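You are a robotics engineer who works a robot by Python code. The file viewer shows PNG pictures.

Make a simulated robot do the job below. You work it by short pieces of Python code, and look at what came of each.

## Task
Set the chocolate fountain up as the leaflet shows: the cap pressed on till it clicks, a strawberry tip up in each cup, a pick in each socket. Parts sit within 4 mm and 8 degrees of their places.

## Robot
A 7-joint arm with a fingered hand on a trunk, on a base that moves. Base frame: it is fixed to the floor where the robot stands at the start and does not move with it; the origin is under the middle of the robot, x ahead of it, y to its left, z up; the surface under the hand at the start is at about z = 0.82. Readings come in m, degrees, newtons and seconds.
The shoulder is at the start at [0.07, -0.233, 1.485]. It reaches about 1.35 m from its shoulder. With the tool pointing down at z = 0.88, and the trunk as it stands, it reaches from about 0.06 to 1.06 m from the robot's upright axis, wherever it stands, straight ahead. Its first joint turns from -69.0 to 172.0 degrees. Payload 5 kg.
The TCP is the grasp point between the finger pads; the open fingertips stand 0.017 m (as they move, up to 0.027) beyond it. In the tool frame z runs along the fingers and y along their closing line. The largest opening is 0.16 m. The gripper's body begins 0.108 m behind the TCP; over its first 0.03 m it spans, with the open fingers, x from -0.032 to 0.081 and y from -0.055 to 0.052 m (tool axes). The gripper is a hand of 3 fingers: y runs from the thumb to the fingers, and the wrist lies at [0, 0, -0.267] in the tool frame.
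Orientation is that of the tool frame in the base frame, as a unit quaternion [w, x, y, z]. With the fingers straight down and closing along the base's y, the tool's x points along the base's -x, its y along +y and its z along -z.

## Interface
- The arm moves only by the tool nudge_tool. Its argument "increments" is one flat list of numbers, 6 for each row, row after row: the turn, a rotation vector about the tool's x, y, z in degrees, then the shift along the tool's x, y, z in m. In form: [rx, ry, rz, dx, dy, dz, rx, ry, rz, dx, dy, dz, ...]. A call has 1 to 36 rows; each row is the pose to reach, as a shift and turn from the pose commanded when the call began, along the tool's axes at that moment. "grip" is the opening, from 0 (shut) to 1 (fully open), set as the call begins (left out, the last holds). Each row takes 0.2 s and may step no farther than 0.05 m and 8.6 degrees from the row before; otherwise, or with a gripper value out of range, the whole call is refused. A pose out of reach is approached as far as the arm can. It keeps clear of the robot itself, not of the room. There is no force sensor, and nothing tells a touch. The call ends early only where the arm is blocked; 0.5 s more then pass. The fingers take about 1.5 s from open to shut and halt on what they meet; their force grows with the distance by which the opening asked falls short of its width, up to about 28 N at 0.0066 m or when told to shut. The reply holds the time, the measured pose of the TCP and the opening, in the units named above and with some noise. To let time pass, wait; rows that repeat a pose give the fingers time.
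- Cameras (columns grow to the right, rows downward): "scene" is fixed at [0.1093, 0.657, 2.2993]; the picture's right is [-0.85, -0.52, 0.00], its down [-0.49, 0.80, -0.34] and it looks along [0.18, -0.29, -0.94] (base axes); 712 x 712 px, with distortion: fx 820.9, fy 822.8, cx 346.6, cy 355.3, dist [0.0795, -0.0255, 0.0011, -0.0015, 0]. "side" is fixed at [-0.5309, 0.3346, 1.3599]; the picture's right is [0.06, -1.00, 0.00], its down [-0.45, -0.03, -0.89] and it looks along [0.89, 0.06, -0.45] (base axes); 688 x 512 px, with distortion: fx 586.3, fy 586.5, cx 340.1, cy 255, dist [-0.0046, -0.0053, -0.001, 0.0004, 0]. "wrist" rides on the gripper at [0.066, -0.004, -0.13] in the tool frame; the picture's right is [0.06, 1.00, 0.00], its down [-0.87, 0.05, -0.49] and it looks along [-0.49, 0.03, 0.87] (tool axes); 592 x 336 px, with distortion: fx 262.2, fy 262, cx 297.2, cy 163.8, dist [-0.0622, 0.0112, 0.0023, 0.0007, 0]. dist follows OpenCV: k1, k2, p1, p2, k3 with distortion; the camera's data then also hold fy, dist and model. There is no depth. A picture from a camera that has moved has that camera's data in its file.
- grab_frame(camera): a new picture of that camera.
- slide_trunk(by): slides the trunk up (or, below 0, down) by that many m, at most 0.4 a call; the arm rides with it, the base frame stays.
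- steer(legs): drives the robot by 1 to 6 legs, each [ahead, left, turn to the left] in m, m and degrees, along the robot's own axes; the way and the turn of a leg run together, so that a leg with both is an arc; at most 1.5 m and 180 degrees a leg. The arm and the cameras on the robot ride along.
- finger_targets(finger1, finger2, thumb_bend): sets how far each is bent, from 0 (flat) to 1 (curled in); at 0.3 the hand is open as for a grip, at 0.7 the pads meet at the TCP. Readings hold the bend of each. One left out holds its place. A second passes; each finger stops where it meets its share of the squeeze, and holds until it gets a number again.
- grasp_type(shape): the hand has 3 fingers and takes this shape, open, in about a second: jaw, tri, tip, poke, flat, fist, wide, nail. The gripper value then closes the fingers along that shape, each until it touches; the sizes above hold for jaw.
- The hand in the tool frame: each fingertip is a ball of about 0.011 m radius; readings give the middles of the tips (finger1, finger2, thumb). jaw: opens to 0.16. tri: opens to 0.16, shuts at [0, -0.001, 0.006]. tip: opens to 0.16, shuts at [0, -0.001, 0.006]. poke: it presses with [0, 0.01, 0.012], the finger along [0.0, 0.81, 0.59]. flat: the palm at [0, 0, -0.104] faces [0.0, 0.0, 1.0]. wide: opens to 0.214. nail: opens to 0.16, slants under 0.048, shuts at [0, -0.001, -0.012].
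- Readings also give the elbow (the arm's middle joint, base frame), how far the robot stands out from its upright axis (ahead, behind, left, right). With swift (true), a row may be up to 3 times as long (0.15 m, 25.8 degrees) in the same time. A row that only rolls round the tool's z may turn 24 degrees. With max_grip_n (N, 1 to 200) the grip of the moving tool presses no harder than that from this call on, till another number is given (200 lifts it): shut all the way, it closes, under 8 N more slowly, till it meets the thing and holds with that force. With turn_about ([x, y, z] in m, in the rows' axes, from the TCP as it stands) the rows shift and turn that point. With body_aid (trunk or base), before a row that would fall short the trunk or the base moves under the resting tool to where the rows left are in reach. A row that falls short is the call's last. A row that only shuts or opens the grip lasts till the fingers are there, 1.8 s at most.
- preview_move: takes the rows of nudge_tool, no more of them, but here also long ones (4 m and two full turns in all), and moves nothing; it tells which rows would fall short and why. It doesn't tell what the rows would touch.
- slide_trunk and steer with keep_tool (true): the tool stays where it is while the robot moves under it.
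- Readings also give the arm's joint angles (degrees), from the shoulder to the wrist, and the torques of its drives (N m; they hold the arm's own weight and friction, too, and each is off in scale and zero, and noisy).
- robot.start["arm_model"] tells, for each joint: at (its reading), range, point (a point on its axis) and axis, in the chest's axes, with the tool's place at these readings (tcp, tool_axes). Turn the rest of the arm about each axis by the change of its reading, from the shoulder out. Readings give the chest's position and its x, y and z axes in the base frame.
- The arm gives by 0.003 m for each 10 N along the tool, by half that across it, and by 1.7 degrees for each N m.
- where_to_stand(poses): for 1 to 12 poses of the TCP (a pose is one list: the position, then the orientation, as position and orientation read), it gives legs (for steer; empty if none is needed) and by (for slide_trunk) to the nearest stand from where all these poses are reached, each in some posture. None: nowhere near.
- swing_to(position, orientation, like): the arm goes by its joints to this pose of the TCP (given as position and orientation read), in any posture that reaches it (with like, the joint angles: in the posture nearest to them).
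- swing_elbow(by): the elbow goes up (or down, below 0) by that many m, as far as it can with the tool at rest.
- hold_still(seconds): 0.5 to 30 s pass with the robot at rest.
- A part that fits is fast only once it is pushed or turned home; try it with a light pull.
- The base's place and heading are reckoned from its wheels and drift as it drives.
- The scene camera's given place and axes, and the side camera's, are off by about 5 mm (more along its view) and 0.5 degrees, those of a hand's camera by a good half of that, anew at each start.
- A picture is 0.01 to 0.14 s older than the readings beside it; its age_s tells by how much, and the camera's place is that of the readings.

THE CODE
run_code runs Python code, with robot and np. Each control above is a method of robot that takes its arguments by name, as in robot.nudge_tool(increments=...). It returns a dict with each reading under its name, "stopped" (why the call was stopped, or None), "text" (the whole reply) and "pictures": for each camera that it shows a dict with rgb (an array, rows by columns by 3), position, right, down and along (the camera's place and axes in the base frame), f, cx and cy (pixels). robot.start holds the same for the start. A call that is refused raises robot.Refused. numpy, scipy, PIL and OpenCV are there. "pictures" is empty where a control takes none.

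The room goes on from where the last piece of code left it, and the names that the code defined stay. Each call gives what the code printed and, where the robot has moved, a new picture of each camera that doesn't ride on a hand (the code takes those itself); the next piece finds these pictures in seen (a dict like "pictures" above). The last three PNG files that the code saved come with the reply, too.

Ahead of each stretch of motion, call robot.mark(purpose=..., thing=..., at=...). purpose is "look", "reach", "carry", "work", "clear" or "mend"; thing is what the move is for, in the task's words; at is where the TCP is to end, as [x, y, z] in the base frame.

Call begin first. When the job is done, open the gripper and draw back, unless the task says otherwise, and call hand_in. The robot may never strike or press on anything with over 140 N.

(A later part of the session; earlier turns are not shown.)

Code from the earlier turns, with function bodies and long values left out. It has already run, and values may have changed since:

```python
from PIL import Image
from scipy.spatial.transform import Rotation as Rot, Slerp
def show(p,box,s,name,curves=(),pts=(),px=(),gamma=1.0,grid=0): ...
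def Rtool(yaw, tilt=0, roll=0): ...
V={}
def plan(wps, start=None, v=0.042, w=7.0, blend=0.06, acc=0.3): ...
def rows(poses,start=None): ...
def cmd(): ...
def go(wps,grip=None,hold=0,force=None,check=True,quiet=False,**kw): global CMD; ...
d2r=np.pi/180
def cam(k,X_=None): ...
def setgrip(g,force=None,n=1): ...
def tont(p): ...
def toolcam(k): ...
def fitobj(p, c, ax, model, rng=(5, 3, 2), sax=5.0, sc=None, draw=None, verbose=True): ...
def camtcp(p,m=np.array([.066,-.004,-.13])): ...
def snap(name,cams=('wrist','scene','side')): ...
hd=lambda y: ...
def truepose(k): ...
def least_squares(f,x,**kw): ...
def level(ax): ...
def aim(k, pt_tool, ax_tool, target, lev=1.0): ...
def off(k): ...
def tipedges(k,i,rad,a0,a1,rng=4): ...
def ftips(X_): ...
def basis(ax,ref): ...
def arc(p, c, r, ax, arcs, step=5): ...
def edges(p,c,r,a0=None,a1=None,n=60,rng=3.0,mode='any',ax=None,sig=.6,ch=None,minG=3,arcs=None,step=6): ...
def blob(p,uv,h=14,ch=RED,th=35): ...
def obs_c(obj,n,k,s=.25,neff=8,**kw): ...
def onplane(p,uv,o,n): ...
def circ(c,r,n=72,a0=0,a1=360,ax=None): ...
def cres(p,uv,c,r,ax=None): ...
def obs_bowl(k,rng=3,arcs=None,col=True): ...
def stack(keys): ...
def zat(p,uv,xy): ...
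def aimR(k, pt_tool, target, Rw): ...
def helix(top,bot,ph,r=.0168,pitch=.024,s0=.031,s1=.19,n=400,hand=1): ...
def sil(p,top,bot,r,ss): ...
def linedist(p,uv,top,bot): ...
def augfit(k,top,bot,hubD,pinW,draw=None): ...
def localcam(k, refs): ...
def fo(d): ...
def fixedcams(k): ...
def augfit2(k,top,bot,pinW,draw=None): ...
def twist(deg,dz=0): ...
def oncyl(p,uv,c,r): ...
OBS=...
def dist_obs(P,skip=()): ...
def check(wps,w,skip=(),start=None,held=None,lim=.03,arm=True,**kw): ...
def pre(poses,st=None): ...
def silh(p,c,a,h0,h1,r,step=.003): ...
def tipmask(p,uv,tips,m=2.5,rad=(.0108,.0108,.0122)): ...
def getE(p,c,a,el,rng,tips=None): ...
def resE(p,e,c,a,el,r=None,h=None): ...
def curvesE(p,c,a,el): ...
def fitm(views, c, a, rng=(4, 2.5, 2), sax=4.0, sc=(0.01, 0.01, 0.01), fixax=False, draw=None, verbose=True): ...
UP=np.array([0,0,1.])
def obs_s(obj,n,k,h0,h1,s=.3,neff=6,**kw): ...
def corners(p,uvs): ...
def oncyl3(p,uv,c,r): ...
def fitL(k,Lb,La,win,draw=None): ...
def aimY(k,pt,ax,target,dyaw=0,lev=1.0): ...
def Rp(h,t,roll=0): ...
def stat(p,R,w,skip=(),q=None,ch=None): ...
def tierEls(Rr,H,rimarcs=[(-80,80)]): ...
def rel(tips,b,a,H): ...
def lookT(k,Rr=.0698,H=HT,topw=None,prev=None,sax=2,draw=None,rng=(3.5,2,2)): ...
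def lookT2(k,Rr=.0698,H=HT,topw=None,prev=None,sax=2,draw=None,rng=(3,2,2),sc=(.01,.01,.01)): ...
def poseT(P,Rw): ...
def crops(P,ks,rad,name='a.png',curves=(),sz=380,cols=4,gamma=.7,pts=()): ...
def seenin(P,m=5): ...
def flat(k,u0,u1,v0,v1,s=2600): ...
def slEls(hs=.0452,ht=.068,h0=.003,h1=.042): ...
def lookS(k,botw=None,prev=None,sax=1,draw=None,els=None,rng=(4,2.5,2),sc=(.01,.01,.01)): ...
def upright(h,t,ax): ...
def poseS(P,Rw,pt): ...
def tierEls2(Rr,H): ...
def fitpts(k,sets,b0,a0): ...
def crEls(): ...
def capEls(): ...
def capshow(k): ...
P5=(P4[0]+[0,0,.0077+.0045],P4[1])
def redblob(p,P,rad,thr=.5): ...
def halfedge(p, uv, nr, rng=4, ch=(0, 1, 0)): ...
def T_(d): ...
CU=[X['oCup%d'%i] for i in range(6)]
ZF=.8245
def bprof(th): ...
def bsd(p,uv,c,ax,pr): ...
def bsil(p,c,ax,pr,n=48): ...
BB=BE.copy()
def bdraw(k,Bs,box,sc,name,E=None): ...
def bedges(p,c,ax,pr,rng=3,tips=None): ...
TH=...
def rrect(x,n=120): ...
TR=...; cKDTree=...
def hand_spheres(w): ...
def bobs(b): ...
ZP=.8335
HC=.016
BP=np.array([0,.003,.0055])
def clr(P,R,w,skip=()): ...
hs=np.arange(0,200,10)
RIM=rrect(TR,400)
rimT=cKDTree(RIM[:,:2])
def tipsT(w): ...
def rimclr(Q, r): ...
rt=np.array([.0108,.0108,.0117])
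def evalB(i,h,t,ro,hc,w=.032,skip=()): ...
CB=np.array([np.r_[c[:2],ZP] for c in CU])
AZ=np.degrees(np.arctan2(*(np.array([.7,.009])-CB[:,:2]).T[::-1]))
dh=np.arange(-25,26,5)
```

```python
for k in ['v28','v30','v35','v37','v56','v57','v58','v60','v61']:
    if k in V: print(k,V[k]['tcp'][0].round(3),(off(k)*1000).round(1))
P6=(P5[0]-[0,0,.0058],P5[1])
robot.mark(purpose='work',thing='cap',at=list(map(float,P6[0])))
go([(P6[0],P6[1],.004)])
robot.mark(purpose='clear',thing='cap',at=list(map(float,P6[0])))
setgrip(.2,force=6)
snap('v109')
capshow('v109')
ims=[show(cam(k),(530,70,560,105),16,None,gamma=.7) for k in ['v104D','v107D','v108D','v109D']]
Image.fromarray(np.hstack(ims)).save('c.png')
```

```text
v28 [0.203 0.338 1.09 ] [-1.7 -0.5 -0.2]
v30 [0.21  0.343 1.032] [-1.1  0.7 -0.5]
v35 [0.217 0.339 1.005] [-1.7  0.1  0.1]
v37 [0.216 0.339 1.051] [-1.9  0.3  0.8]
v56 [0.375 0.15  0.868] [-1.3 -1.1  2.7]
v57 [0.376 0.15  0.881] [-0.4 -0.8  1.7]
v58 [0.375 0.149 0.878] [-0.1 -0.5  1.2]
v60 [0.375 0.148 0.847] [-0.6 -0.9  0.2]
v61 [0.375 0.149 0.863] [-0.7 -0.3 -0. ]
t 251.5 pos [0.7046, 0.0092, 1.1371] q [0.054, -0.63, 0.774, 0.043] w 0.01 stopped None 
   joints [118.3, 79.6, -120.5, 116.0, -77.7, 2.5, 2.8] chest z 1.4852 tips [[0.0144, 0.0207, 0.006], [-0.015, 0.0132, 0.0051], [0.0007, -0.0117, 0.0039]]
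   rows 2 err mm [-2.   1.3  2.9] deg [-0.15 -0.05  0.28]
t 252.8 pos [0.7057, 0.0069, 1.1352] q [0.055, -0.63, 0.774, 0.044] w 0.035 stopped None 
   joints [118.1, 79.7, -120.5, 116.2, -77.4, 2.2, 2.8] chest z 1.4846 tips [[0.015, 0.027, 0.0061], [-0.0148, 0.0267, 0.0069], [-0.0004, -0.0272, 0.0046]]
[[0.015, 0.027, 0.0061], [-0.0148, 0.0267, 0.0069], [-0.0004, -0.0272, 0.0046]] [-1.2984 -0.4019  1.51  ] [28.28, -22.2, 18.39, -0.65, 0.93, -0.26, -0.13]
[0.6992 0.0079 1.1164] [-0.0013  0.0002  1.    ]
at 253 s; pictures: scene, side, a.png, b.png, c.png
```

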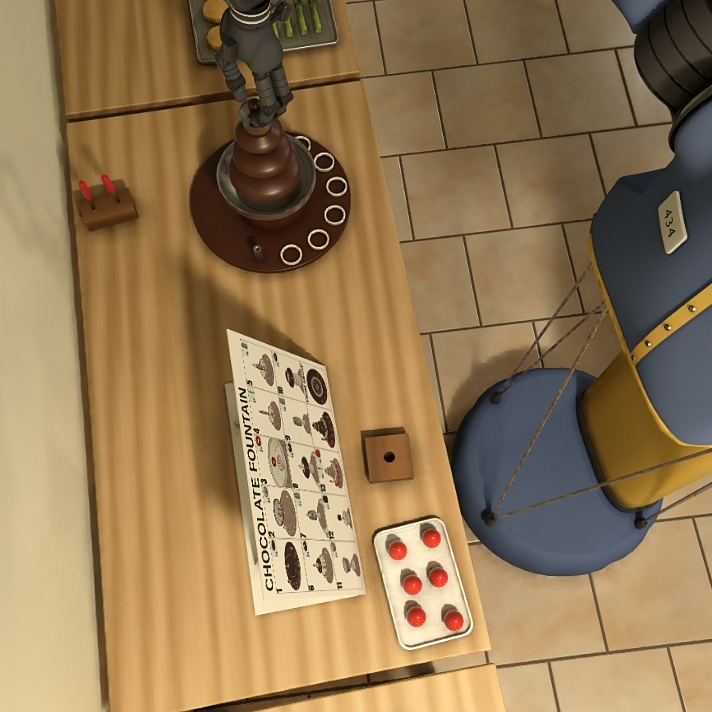

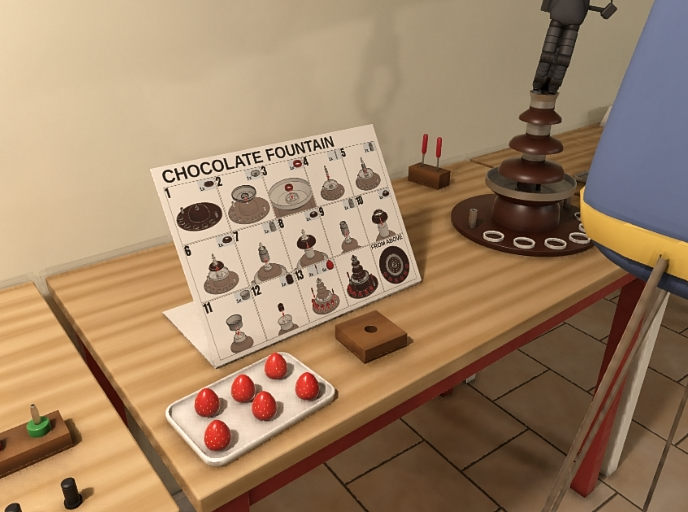

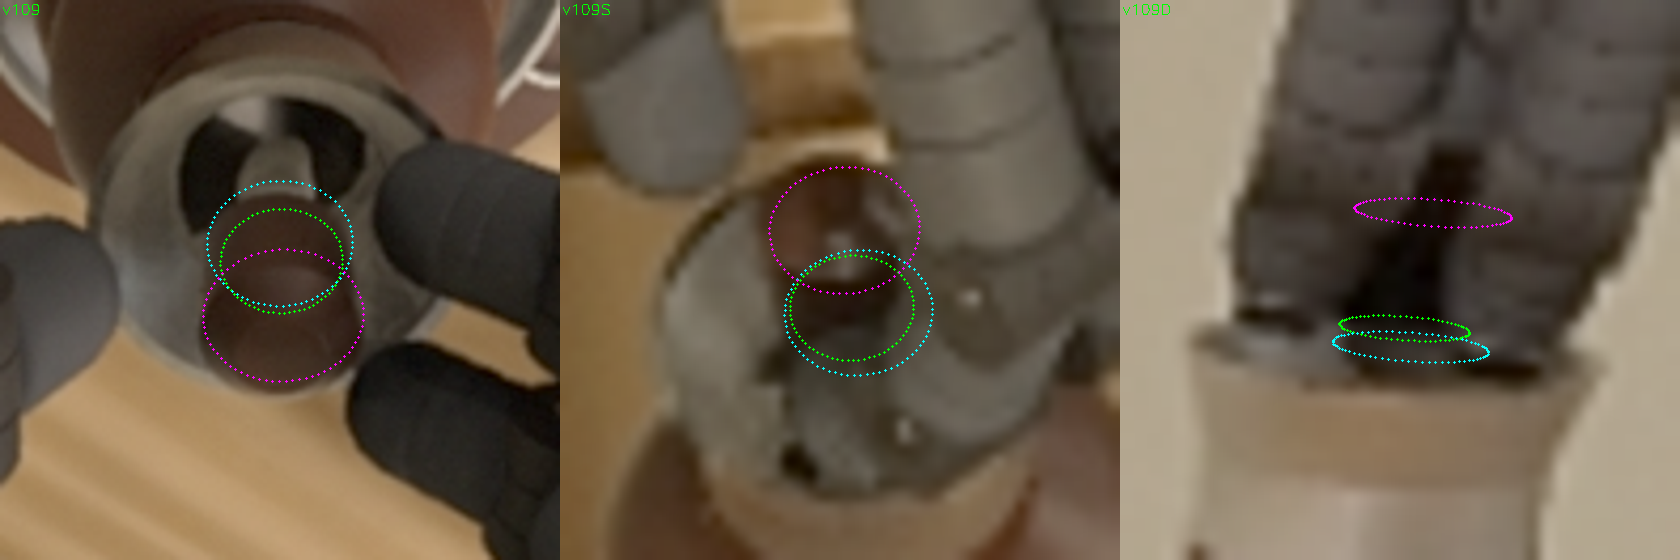

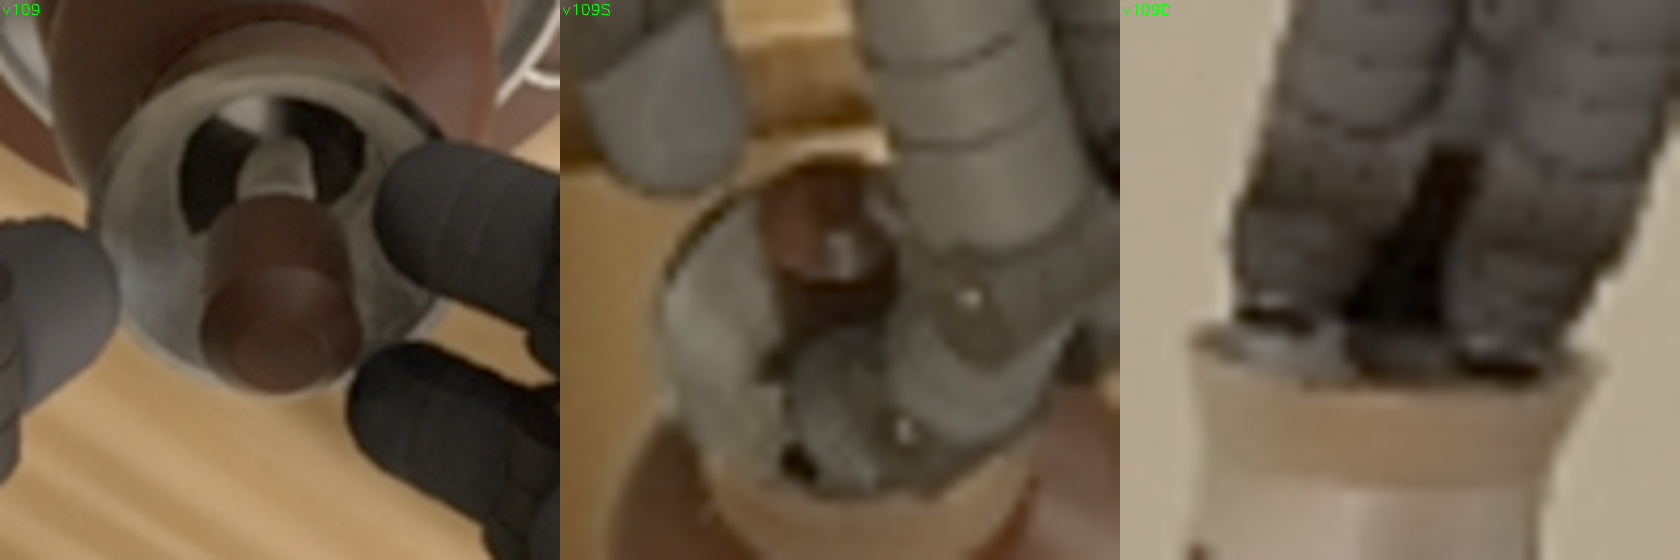

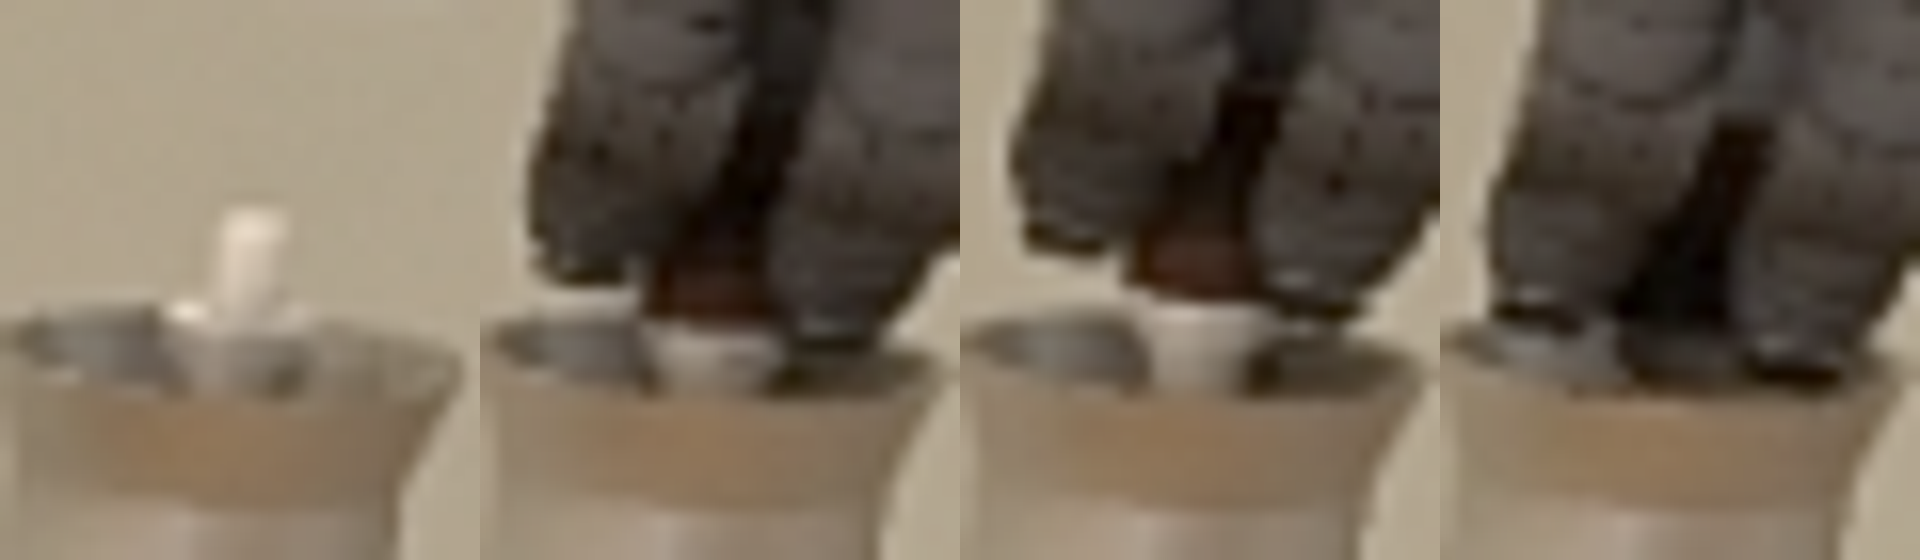

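```python
OFT=np.array([-.0015,0,.0003])
def poseT(P,R,pt=None,of=None): return (np.array(P)-R.apply(BP if pt is None else pt)-(OFT if of is None else of),R)
p0,R0=cmd(); RB=Rtool(92,2)
A0=poseT(BB[0]+[0,0,.016+.045],RB)
wps=[(p0+[0,0,.042],R0,None,.012),(np.array([.60,.04,1.165]),Rtool(78,8),None,.08),(np.array([.30,.25,1.0]),Rtool(86,4),None,.15),(A0[0]+[.008,-.01,.03],RB,None,.03),A0]
_=check(wps,.032,skip=('cups',))
print(robot.preview_move(increments=rows(plan(wps,start=cmd()),cmd()))['text'][:300])
```

```text
24 rows; near: [('auger', 3, 'f1tip', 0), ('stack', 9, 'f1tip', 0), ('b0', 22, 'f1tip', 23), ('b1', 29, 'f1tip', 23), ('b2', 28, 'f2tip', 23)] joint margin 3 j5 row 2 [  85.   -1. -115.  103.  -66.  -12.   56.]
every row is in reach
fingertips at the last pose, as now bent (base frame): [[0.095, 0.453, 0.884], [0.094, 0.483, 0.885], [0.149, 0.47, 0.887]]
at 253 s; pictures: scene, side
```

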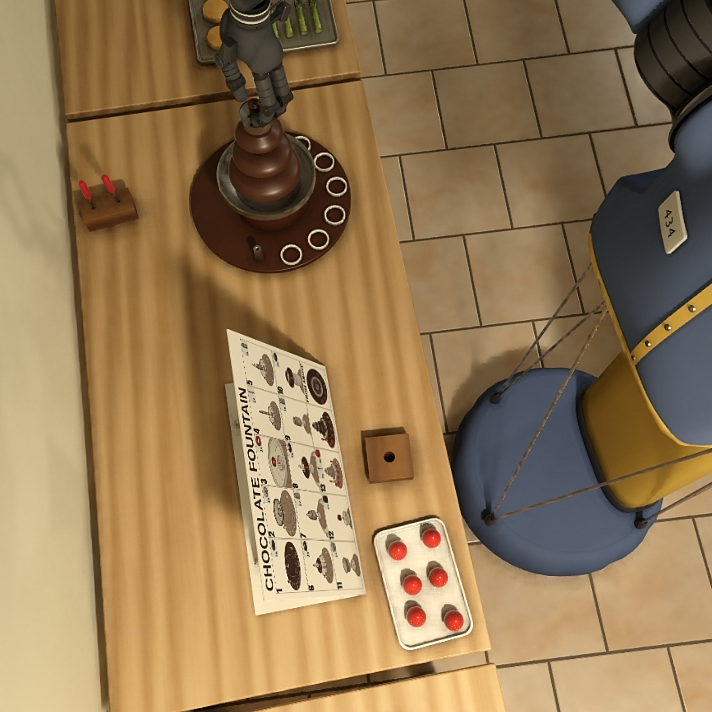

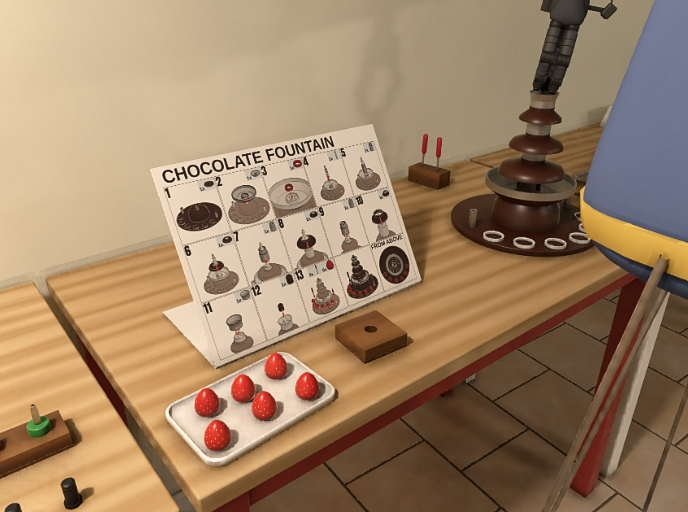

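```python
def check2(wps,w,skip=(),start=None,held=None,lim=.02,i0=0,**kw):
    st=start or cmd(); poses=[st]+plan(wps,start=st,**kw); C,Rr,N=hand_spheres(w)
    if held: C=np.vstack([C,[h[0] for h in held]]); Rr=np.r_[Rr,[h[1] for h in held]]; N=N+['held']*len(held)
    P=np.array([p for p,R in poses]); sl=Slerp(np.arange(len(P)),Rot.concatenate([R for p,R in poses])); u=np.arange(0,len(P)-1+1e-9,.25)
    Q=np.c_[tuple(np.interp(u,np.arange(len(P)),P[:,k]) for k in range(3))]; Q2=Q.copy()
    for j in range(1,len(Q)): Q2[j]=Q2[j-1]+(Q[j]-Q2[j-1])*.4    # lag of the arm
    best={}
    for j,(p,p2,R) in enumerate(zip(Q,Q2,sl(u))):
        if u[j]<i0: continue
        for pp in (p,p2):
            for n,d in dist_obs(pp+R.apply(C),skip).items():
                m=np.argmin(d-Rr)
                if n not in best or (d-Rr)[m]<best[n][0]: best[n]=((d-Rr)[m],N[m],u[j])
    print(len(P)-1,'rows; near:',[(n,round(b[0]*1000),b[1],float(b[2])) for n,b in best.items() if b[0]<lim])
wps[0]=(p0+[0,0,.042],R0,.02,.012)
check2(wps,.032,skip=('cups','tray','bowl'),i0=2)
robot.mark(purpose='reach',thing='strawberry',at=list(map(float,poseT(BB[0]+[0,0,.016],RB)[0])))
go(wps)
snap('v110'); print(off('v110')*1000)
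def fitB(k,b,fixz=True,ax=UP,tool=False,rngs=(4,2.5,1.5),fitax=False,sz=.0005,v=True):
    p=toolcam(k) if tool else cam(k); pr=bprof(TH); b0=np.array(b,float); x=np.r_[b0,0,0]; a0=np.array(ax,float); _,u,w=basis(a0,[1,.0123,.0071])
    AX=lambda x:(a0+x[3]*u+x[4]*w)/np.linalg.norm(a0+x[3]*u+x[4]*w)
    for g in rngs:
        e=bedges(p,x[:3],AX(x),pr,g)
        if len(e)<8: return None
        s=least_squares(lambda x:np.r_[bsd(p,e,x[:3],AX(x),pr),((x[:3]-b0)@a0)/sz*.3,x[3:]/((5 if fitax else .05)*d2r)*.3],x,loss='cauchy',f_scale=.4,x_scale=[.001]*3+[.02]*2); x=s.x
    if v: print(k,'b',x[:3],'d',((x[:3]-b0)*1000).round(1),'ax',AX(x).round(3),'n',len(e),'mad %.2f'%np.median(np.abs(s.fun)))
    return x[:3],AX(x)
for i in range(6): fitB('v110',BB[i])
bdraw('v110',BB,(150,0,592,250),3.5,'a.png');
ims=[show(cam(k),(530,65,560,105),14,None,gamma=.7) for k in ['v104D','v107D','v110D']]
Image.fromarray(np.hstack(ims)).save('c.png')
```

```text
25 rows; near: [('auger', 3, 'f1tip', 2.0)]
t 258.8 pos [0.1205, 0.4691, 0.8907] q [-0.012, 0.719, -0.695, -0.011] w 0.0347 stopped None 
   joints [85.8, -0.8, -115.9, 105.0, -65.2, -12.4, 57.9] chest z 1.4864 tips [[0.015, 0.027, 0.0061], [-0.0148, 0.0267, 0.0069], [-0.0004, -0.0272, 0.0046]]
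   rows 25 err mm [-2.1 -0.9  0. ] deg [-0.13 -0.12 -0.06]
[-2.1888 -0.6069  0.5232]
v110 b [0.1181 0.469  0.8303] d [ 0.  -1.1  5.8] ax [ 0. -0.  1.] n 44 mad 0.14
v110 b [0.0805 0.4204 0.8321] d [ 1.6 -0.1  7.6] ax [0. 0. 1.] n 26 mad 0.08
v110 b [0.0345 0.4718 0.8245] d [-1.4  0.9 -0. ] ax [0. 0. 1.] n 16 mad 0.09
at 259 s; pictures: scene, side, a.png, c.png
```

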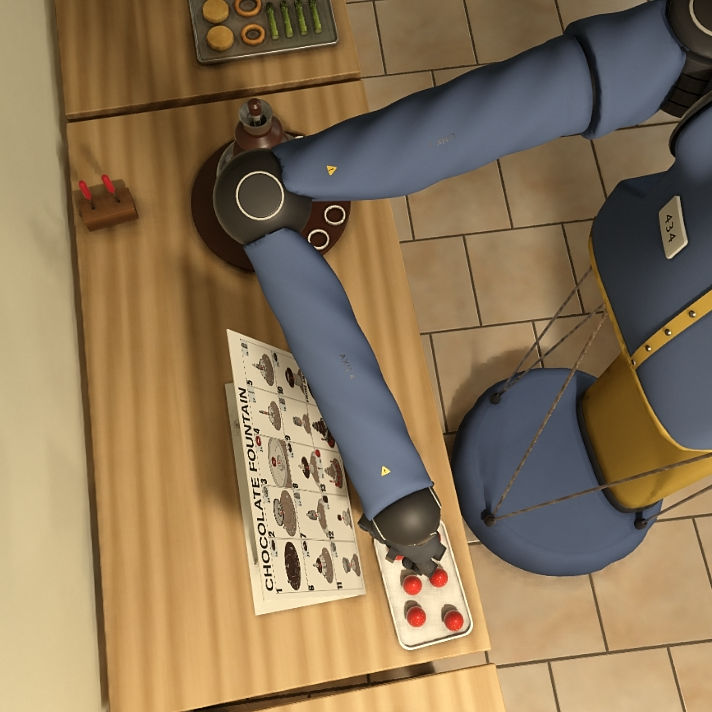

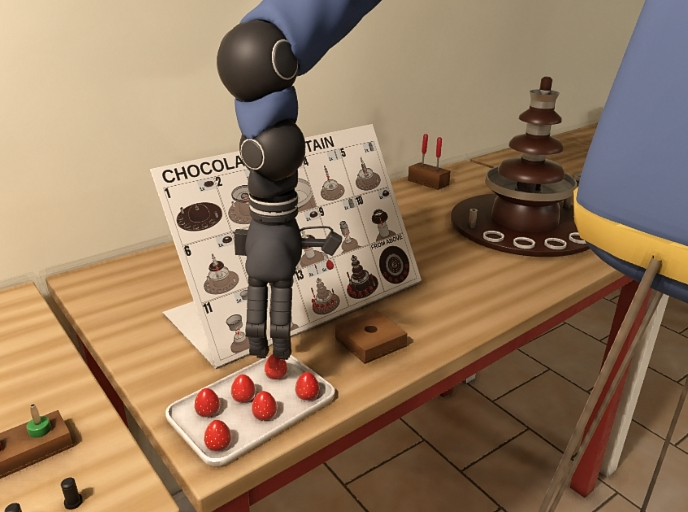

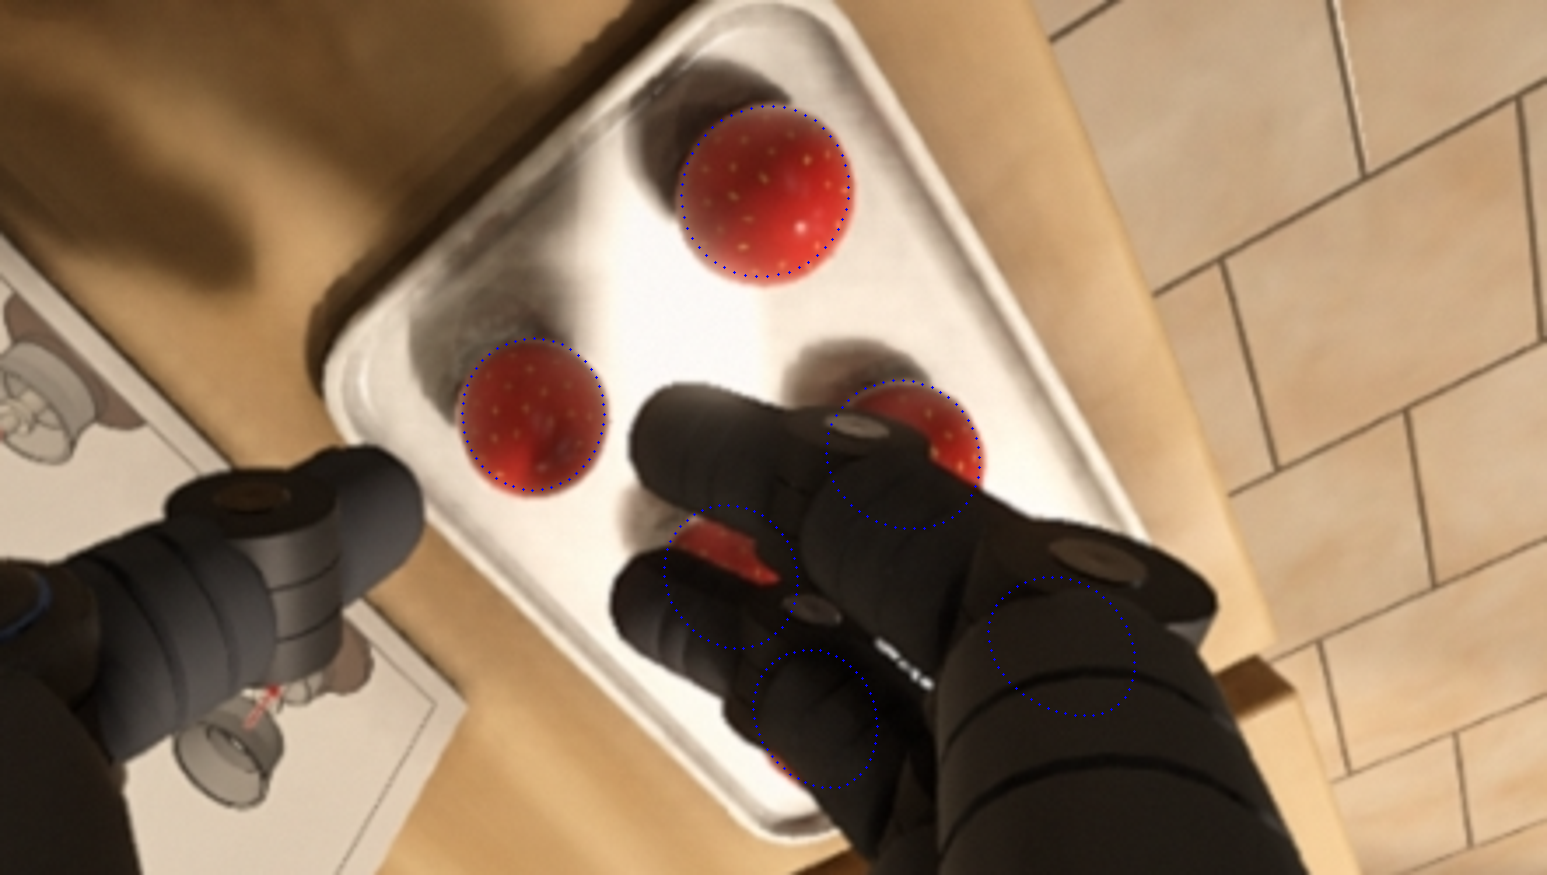

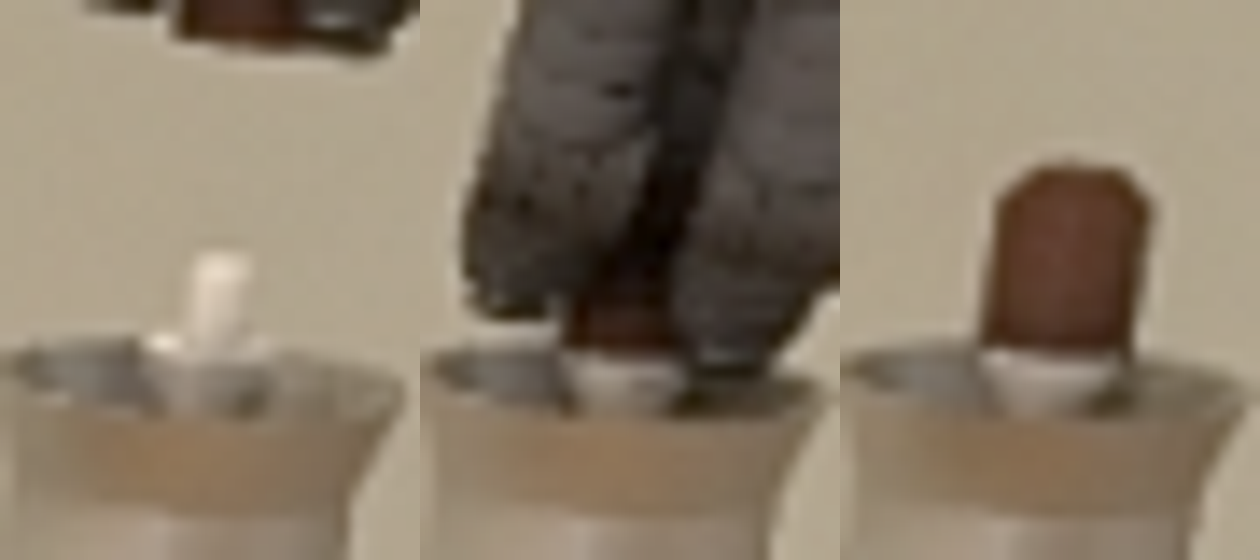

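```python
ks=['v108D','v108S','v30','v35','v37','v54','v53','v110']; CK={k:cam(k) for k in ks}; sh=np.zeros((len(ks),2)); sdv=np.array([1,1,.7,.7,.7,.7,.7,.15])
TH[0]=.016
for rg in (3,2,1.5):
    E={(k,i):bedges(CK[k],BB[i],UP,bprof(TH),rg) for k in ks for i in range(6)}; E={k:e for k,e in E.items() if len(e)>5}
    def f(x):
        pr=bprof(x[:5]); B=np.c_[x[5:17].reshape(6,2),[x[17]]*6]; s=x[18:18+2*len(ks)].reshape(-1,2); bi=x[18+2*len(ks):]
        return np.concatenate([(bsd(CK[k],e-s[ks.index(k)],B[i],UP,pr)-bi[ks.index(k)])*(2 if k=='v110' else 1) for (k,i),e in E.items()]+[(s/sdv[:,None]).ravel()*.5,bi/.3*.5,[(x[17]-.8245)/.001*.3]])
    x0=np.r_[TH,BB[:,:2].ravel(),BB[0,2],sh.ravel(),np.zeros(len(ks))]; lo=-np.inf*np.ones_like(x0); hi=-lo; lo[4]=.005; hi[4]=.03
    s=least_squares(f,x0,bounds=(lo,hi),loss='soft_l1',f_scale=.4,x_scale=[.001,.001,.001,.05,.001]+[.001]*13+[1]*(3*len(ks))); x=s.x
    TH=x[:5]; BB[:,:2]=x[5:17].reshape(6,2); BB[:,2]=x[17]; sh=x[18:18+2*len(ks)].reshape(-1,2); print(TH,x[17],np.median(np.abs(s.fun)))
print(BB,sh.round(2),x[18+2*len(ks):].round(2)); print(bprof(TH).round(4).T)
p=cam('v110'); q=np.vstack([bsil(p,b,UP,bprof(TH))[0] for b in BB]); show(p,(220,0,500,250),5,'a.png',px=q,curves=[rrect(TR)],gamma=1.6);
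```

```text
[0.0155 0.011  0.0237 0.163  0.0221] 0.8257940368034854 0.17524566263490476
[0.0154 0.0108 0.024  0.2106 0.0188] 0.825892146114434 0.16924677718777345
[0.0154 0.0104 0.0245 0.228  0.0173] 0.8263795643441928 0.15387332187596273
[[ 0.1179  0.4707  0.8264]
 [ 0.0786  0.4212  0.8264]
 [ 0.0668  0.5062  0.8264]
 [ 0.0356  0.4716  0.8264]
 [ 0.0351  0.5466  0.8264]
 [-0.0211  0.5177  0.8264]] [[ 0.64 -0.16]
 [-0.05 -0.42]
 [-1.03 -0.07]
 [-0.51 -0.35]
 [-0.77 -0.45]
 [ 0.65 -0.51]
 [ 0.2  -0.67]
 [-0.    0.09]] [ 0.06 -0.14 -0.07 -0.   -0.01 -0.16 -0.17  0.4 ]
[[0.     0.0123 0.0133 0.014  0.0146 0.0151 0.0154 0.0154 0.0153 0.0148 0.014  0.013  0.0118 0.0104 0.0089 0.0074 0.0059 0.0044 0.0029 0.0014 0.    ]
 [0.     0.     0.0015 0.0032 0.0049 0.0067 0.0085 0.0104 0.0133 0.0162 0.0191 0.0218 0.0243 0.0266 0.0287 0.0305 0.0321 0.0333 0.0342 0.0347 0.0349]]
at 259 s; pictures: a.png
```

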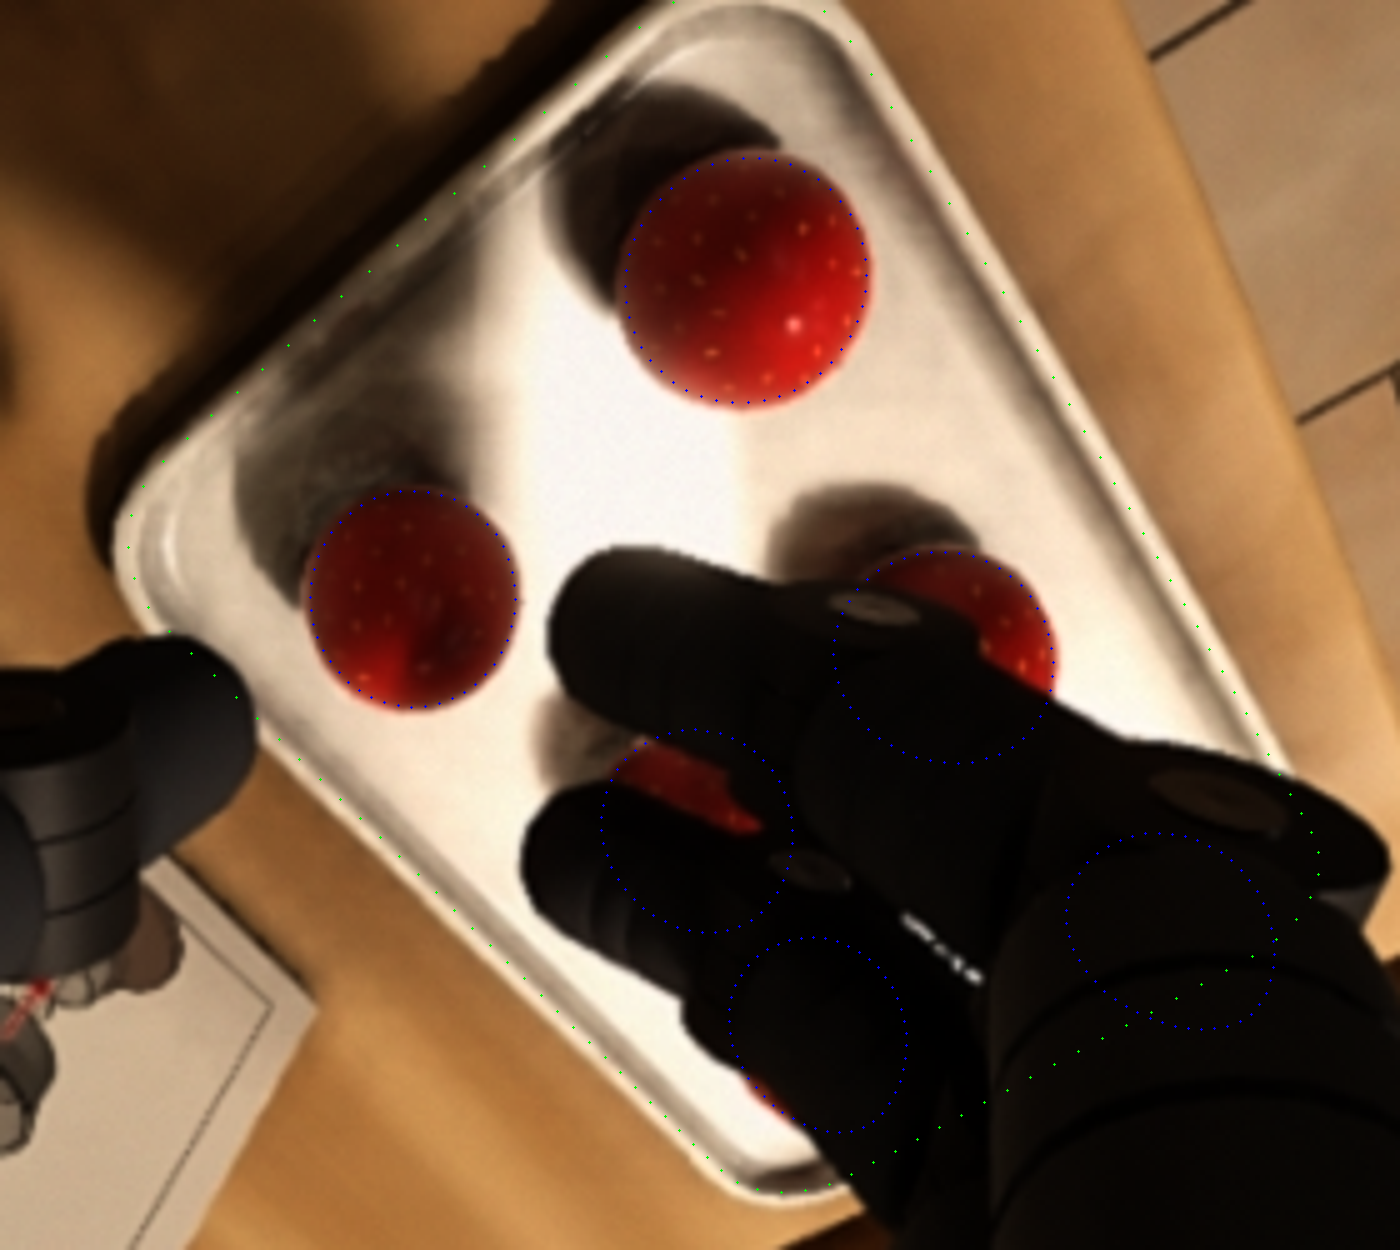

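```python
TH=np.array([.0158,.011,.0245,.2,.016]); BB[:,2]=.8255; ZF=.8255
for i in range(6): OBS['b%d'%i]=bobs(BB[i])
b0,_=fitB('v110',BB[0],sz=.00005)
G=aimR('v110',BP,np.r_[b0[:2],.8405],RB)
robot.mark(purpose='reach',thing='strawberry',at=list(map(float,G[0])))
go([(G[0]+[0,0,.012],G[1]),(G[0],G[1],.01)])
snap('v111'); print(off('v111')*1000)
tp,R=truepose('v111'); print('ball centre',tp+R.apply(BP)); 
bt,_=fitB('v111',R.inv().apply(b0-tp),ax=R.inv().apply(UP),tool=True,sz=.00005)
show(cam('v111'),(200,40,440,260),4,'a.png',gamma=.8);
```

```text
v110 b [0.1178 0.4709 0.8255] d [-0.   0.1  0. ] ax [0. 0. 1.] n 43 mad 0.13
t 260.1 pos [0.1212, 0.4691, 0.8453] q [-0.012, 0.719, -0.695, -0.01] w 0.0347 stopped None 
   joints [82.4, -1.2, -117.9, 101.5, -63.2, -14.6, 55.0] chest z 1.4864 tips [[0.015, 0.027, 0.0061], [-0.0148, 0.0267, 0.0069], [-0.0004, -0.0272, 0.0046]]
   rows 5 err mm [-1.8 -2.3 -0.2] deg [-0.31 -0.33 -0.12]
[-1.5944 -1.6063  0.3883]
ball centre [0.1185 0.4699 0.8404]
v111 b [-0.0002  0.0039  0.0203] d [ 0.4  0.2 -0. ] ax [-0.031 -0.002 -1.   ] n 27 mad 0.24
at 260 s; pictures: scene, side, a.png
```

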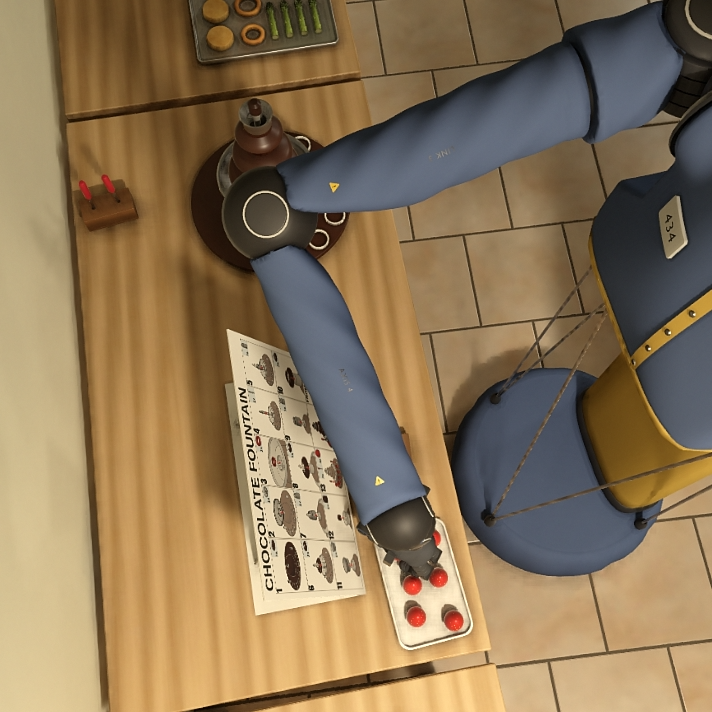

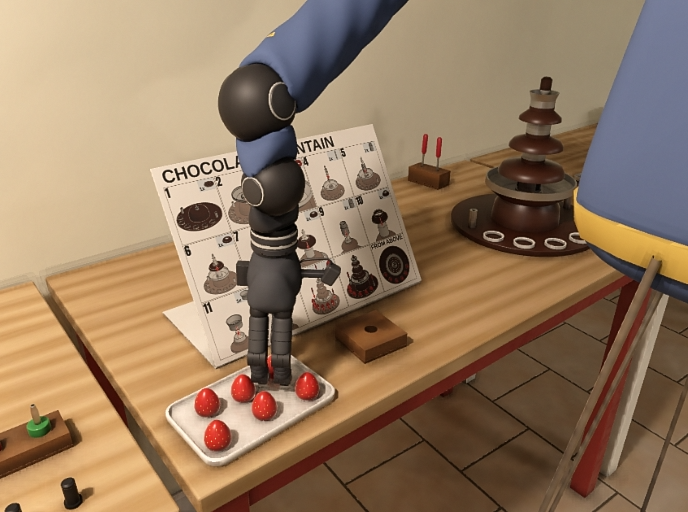

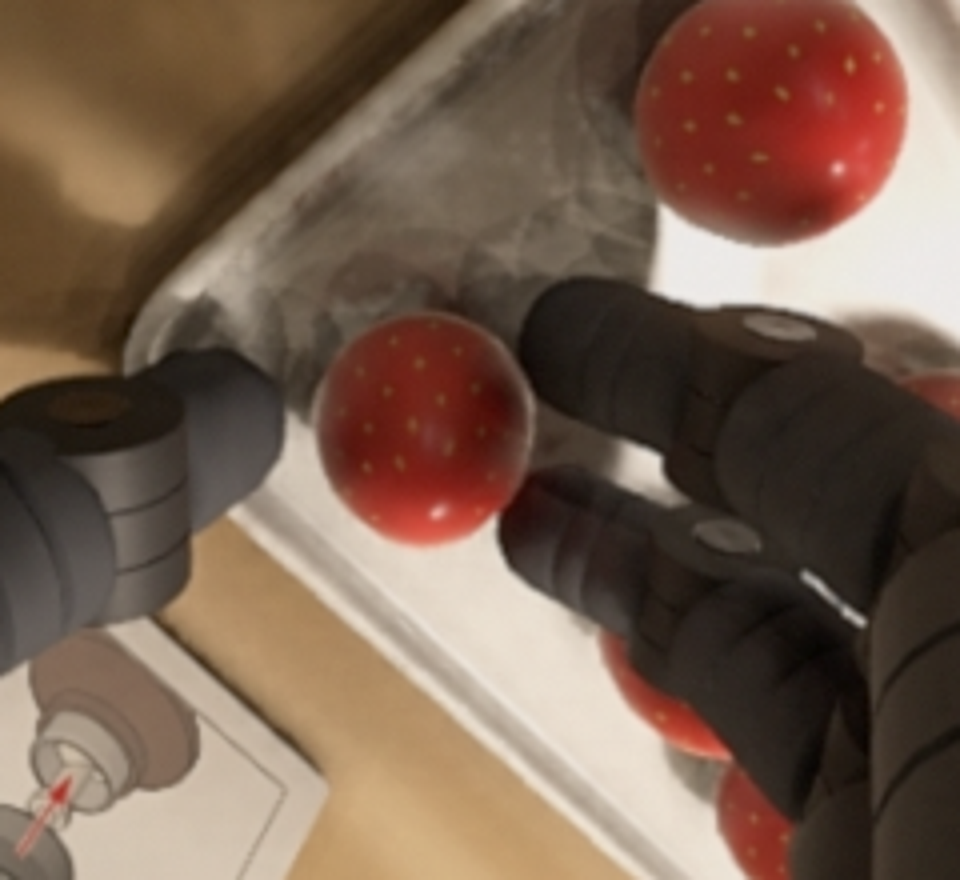

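```python
setgrip(0,force=4)
snap('v112'); print(off('v112')*1000)
tp,R=truepose('v112'); aT=R.inv().apply(UP)
bt2,_=fitB('v112',bt,ax=aT,tool=True,sz=.00005); fitB('v112',bt,ax=aT,tool=True,sz=.001,fitax=True)
Image.fromarray(np.hstack([show(cam(k),(240,90,380,220),6,None,gamma=.7) for k in ('v111','v112')])).save('a.png')
def carryplan(i,h,t,ro,bt,aT,zb,via=None):
    p0,R0=cmd(); Rw=level(Rtool(h,t,ro).apply(aT))*Rtool(h,t,ro); out=-hd(AZ[i])
    E_=poseT(np.r_[CB[i][:2],zb],Rw,pt=bt,of=OFC); sl=Slerp([0,1],Rot.concatenate([R0,Rw]))
    up=p0+[0,0,.05]; ab=E_[0]+[0,0,.05]+out*.012
    mid=np.array(via if via is not None else [.36,.20,.93])
    return [(up,R0,.025,.03),(mid,sl(.5),None,.2),(ab,Rw,None,.04),(E_[0]+[0,0,.014],Rw,.025,.01),(E_[0],Rw,.008)]
OFC=np.array([-.001,0,.0015])
wps=carryplan(0,-11,2,0,bt2,aT,ZP+.005)
check2(wps,.024,skip=('b0',),held=[(bt2+aT*.0145,.0158)],i0=1)
_=check(wps,.024,skip=('b0','tray','cups'))
print(OBS['sockA'],OBS['ablock'])
```

```text
t 261.2 pos [0.1227, 0.4713, 0.8457] q [-0.012, 0.719, -0.695, -0.011] w 0.0257 stopped None 
   joints [82.5, -1.2, -117.9, 101.5, -63.2, -14.6, 55.0] chest z 1.4864 tips [[0.0151, 0.0227, 0.006], [-0.0153, 0.0233, 0.0063], [-0.0001, -0.0229, 0.0037]]
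[-0.8631 -0.4129  0.8417]
v112 b [-0.0002  0.0022  0.0203] d [-0.  -1.6 -0. ] ax [-0.032 -0.002 -0.999] n 20 mad 0.11
v112 b [0.0004 0.0022 0.0202] d [ 0.6 -1.7 -0.1] ax [-0.065  0.005 -0.998] n 21 mad 0.06
24 rows; near: [('plate', 1, 'held', 24.0), ('bowl', 11, 'th', 23.0), ('sockA', 8, 'f2', 24.0), ('b1', 12, 'f1', 1.0), ('b2', 7, 'f2', 1.0), ('tray', 5, 'thtip', 1.0), ('cups', 0, 'thtip', 24.0), ('table', 6, 'held', 1.0)]
24 rows; near: [('plate', 6, 'thtip', 23), ('bowl', 11, 'th', 22), ('sockA', 8, 'f2', 23), ('b1', 12, 'f1', 0), ('b2', 8, 'f2', 0), ('b3', 24, 'f2', 0), ('table', 13, 'thtip', 0)] joint margin 17 j4 row 11 [  78.   61. -110.  111.  -63.  -18.  103.]
[(array([0.6434, 0.1326]), 0.0075, 0.83, 0.8745)] [(array([0.1674, 0.3443]), 0.006, np.float64(0.822198594350823), 0.846), (array([0.1727, 0.3374]), 0.006, np.float64(0.822198594350823), 0.846), (array([0.1781, 0.3305]), 0.006, np.float64(0.822198594350823), 0.846), (array([0.1835, 0.3237]), 0.006, np.float64(0.822198594350823), 0.846), (array([0.1888, 0.3168]), 0.006, np.float64(0.822198594350823), 0.846), (array([0.1942, 0.3099]), 0.006, np.float64(0.822198594350823), 0.846), (array([0.1995, 0.3031]), 0.006, np.float64(0.822198594350823), 0.846), (array([0.2049, 0.2962]), 0.006, np.float64(0.822198594350823), 0.846), (array([0.2102, 0.2893]), 0.006, np.float64(0.822198594350823), 0.846), (array([0.1743, 0.3496]), 0.006, np.float64(0.822198594350823), 0.846), (array([0.1796, 0.3428]), 0.006, np.float64(0.822198594350823), 0.846), (array([0.185 , 0.3359]), 0.006, np.float64(0.822198594350823), 0.846), (array([0.1903, 0.329 ]), 0.006, np.float64(0.822198594350823), 0.846), (array([0.1957, 0.3222]), 0.006, np.float64(0.822198594350823), 0.846), (array([0.201 , 0.3153]), 0.006, np.float64(0.822198594350823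), 0.846), (array([0.2064, 0.3084]), 0.006, np.float64(0.822198594350823), 0.846), (array([0.2117, 0.3015]), 0.006, np.float64(0.822198594350823), 0.846), (array([0.2171, 0.2947]), 0.006, np.float64(0.822198594350823), 0.846), (array([0.1811, 0.355 ]), 0.006, np.float64(0.822198594350823), 0.846), (array([0.1865, 0.3481]), 0.006, np.float64(0.822198594350823), 0.846), (array([0.1918, 0.3413]), 0.006, np.float64(0.822198594350823), 0.846), (array([0.1972, 0.3344]), 0.006, np.float64(0.822198594350823), 0.846), (array([0.2025, 0.3275]), 0.006, np.float64(0.822198594350823), 0.846), (array([0.2079, 0.3206]), 0.006, np.float64(0.822198594350823), 0.846), (array([0.2133, 0.3138]), 0.006, np.float64(0.822198594350823), 0.846), (array([0.2186, 0.3069]), 0.006, np.float64(0.822198594350823), 0.846), (array([0.224, 0.3  ]), 0.006, np.float64(0.822198594350823), 0.846), (array([0.188 , 0.3603]), 0.006, np.float64(0.822198594350823), 0.846), (array([0.1934, 0.3535]), 0.006, np.float64(0.822198594350823), 0.846), (array([0.1987, 0.3466]), 0.006, np.float64(0.822198594350823), 0.846), (array([0.2041, 0.3397]), 0.006, np.float64(0.822198594350823), 0.846), (array([0.2094, 0.3329]), 0.006, np.float64(0.822198594350823), 0.846), (array([0.2148, 0.326 ]), 0.006, np.float64(0.822198594350823), 0.846), (array([0.2201, 0.3191]), 0.006, np.float64(0.822198594350823), 0.846), (array([0.2255, 0.3123]), 0.006, np.float64(0.822198594350823), 0.846), (array([0.2308, 0.3054]), 0.006, np.float64(0.822198594350823), 0.846), (array([0.1949, 0.3657]), 0.006, np.float64(0.822198594350823), 0.846), (array([0.2002, 0.3588]), 0.006, np.float64(0.822198594350823), 0.846), (array([0.2056, 0.352 ]), 0.006, np.float64(0.822198594350823), 0.846), (array([0.2109, 0.3451]), 0.006, np.float64(0.822198594350823),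 0.846), (array([0.2163, 0.3382]), 0.006, np.float64(0.822198594350823), 0.846), (array([0.2216, 0.3313]), 0.006, np.float64(0.822198594350823), 0.846), (array([0.227 , 0.3245]), 0.006, np.float64(0.822198594350823), 0.846), (array([0.2323, 0.3176]), 0.006, np.float64(0.822198594350823), 0.846), (array([0.2377, 0.3107]), 0.006, np.float64(0.822198594350823), 0.846), (array([0.2017, 0.3711]), 0.006, np.float64(0.822198594350823), 0.846), (array([0.2071, 0.3642]), 0.006, np.float64(0.822198594350823), 0.846), (array([0.2124, 0.3573]), 0.006, np.float64(0.822198594350823), 0.846), (array([0.2178, 0.3504]), 0.006, np.float64(0.822198594350823), 0.846), (array([0.2232, 0.3436]), 0.006, np.float64(0.822198594350823), 0.846), (array([0.2285, 0.3367]), 0.006, np.float64(0.822198594350823), 0.846), (array([0.2339, 0.3298]), 0.006, np.float64(0.822198594350823), 0.846), (array([0.2392, 0.323 ]), 0.006, np.float64(0.822198594350823), 0.846), (array([0.2446, 0.3161]), 0.006, np.float64(0.822198594350823), 0.846), (array([0.2086, 0.3764]), 0.006, np.float64(0.822198594350823), 0.846), (array([0.214 , 0.3695]), 0.006, np.float64(0.822198594350823), 0.846), (array([0.2193, 0.3627]), 0.006, np.float64(0.822198594350823), 0.846), (array([0.2247, 0.3558]), 0.006, np.float64(0.822198594350823), 0.846), (array([0.23  , 0.3489]), 0.006, np.float64(0.822198594350823), 0.846), (array([0.2354, 0.3421]), 0.006, np.float64(0.822198594350823), 0.846), (array([0.2407, 0.3352]), 0.006, np.float64(0.822198594350823), 0.846), (array([0.2461, 0.3283]), 0.006, np.float64(0.822198594350823), 0.846), (array([0.2514, 0.3214]), 0.006, np.float64(0.822198594350823), 0.846), (array([0.2155, 0.3818]), 0.006, np.float64(0.822198594350823), 0.846), (array([0.2208, 0.3749]), 0.006, np.float64(0.822198594350823),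 0.846), (array([0.2262, 0.368 ]), 0.006, np.float64(0.822198594350823), 0.846), (array([0.2315, 0.3612]), 0.006, np.float64(0.822198594350823), 0.846), (array([0.2369, 0.3543]), 0.006, np.float64(0.822198594350823), 0.846), (array([0.2423, 0.3474]), 0.006, np.float64(0.822198594350823), 0.846), (array([0.2476, 0.3405]), 0.006, np.float64(0.822198594350823), 0.846), (array([0.253 , 0.3337]), 0.006, np.float64(0.822198594350823), 0.846), (array([0.2583, 0.3268]), 0.006, np.float64(0.822198594350823), 0.846), (array([0.2223, 0.3871]), 0.006, np.float64(0.822198594350823), 0.846), (array([0.2277, 0.3802]), 0.006, np.float64(0.822198594350823), 0.846), (array([0.2331, 0.3734]), 0.006, np.float64(0.822198594350823), 0.846), (array([0.2384, 0.3665]), 0.006, np.float64(0.822198594350823), 0.846), (array([0.2438, 0.3596]), 0.006, np.float64(0.822198594350823), 0.846), (array([0.2491, 0.3528]), 0.006, np.float64(0.822198594350823), 0.846), (array([0.2545, 0.3459]), 0.006, np.float64(0.822198594350823), 0.846), (array([0.2598, 0.339 ]), 0.006, np.float64(0.822198594350823), 0.846), (array([0.2652, 0.3322]), 0.006, np.float64(0.822198594350823), 0.846)]
at 261 s; pictures: scene, side, a.png
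```

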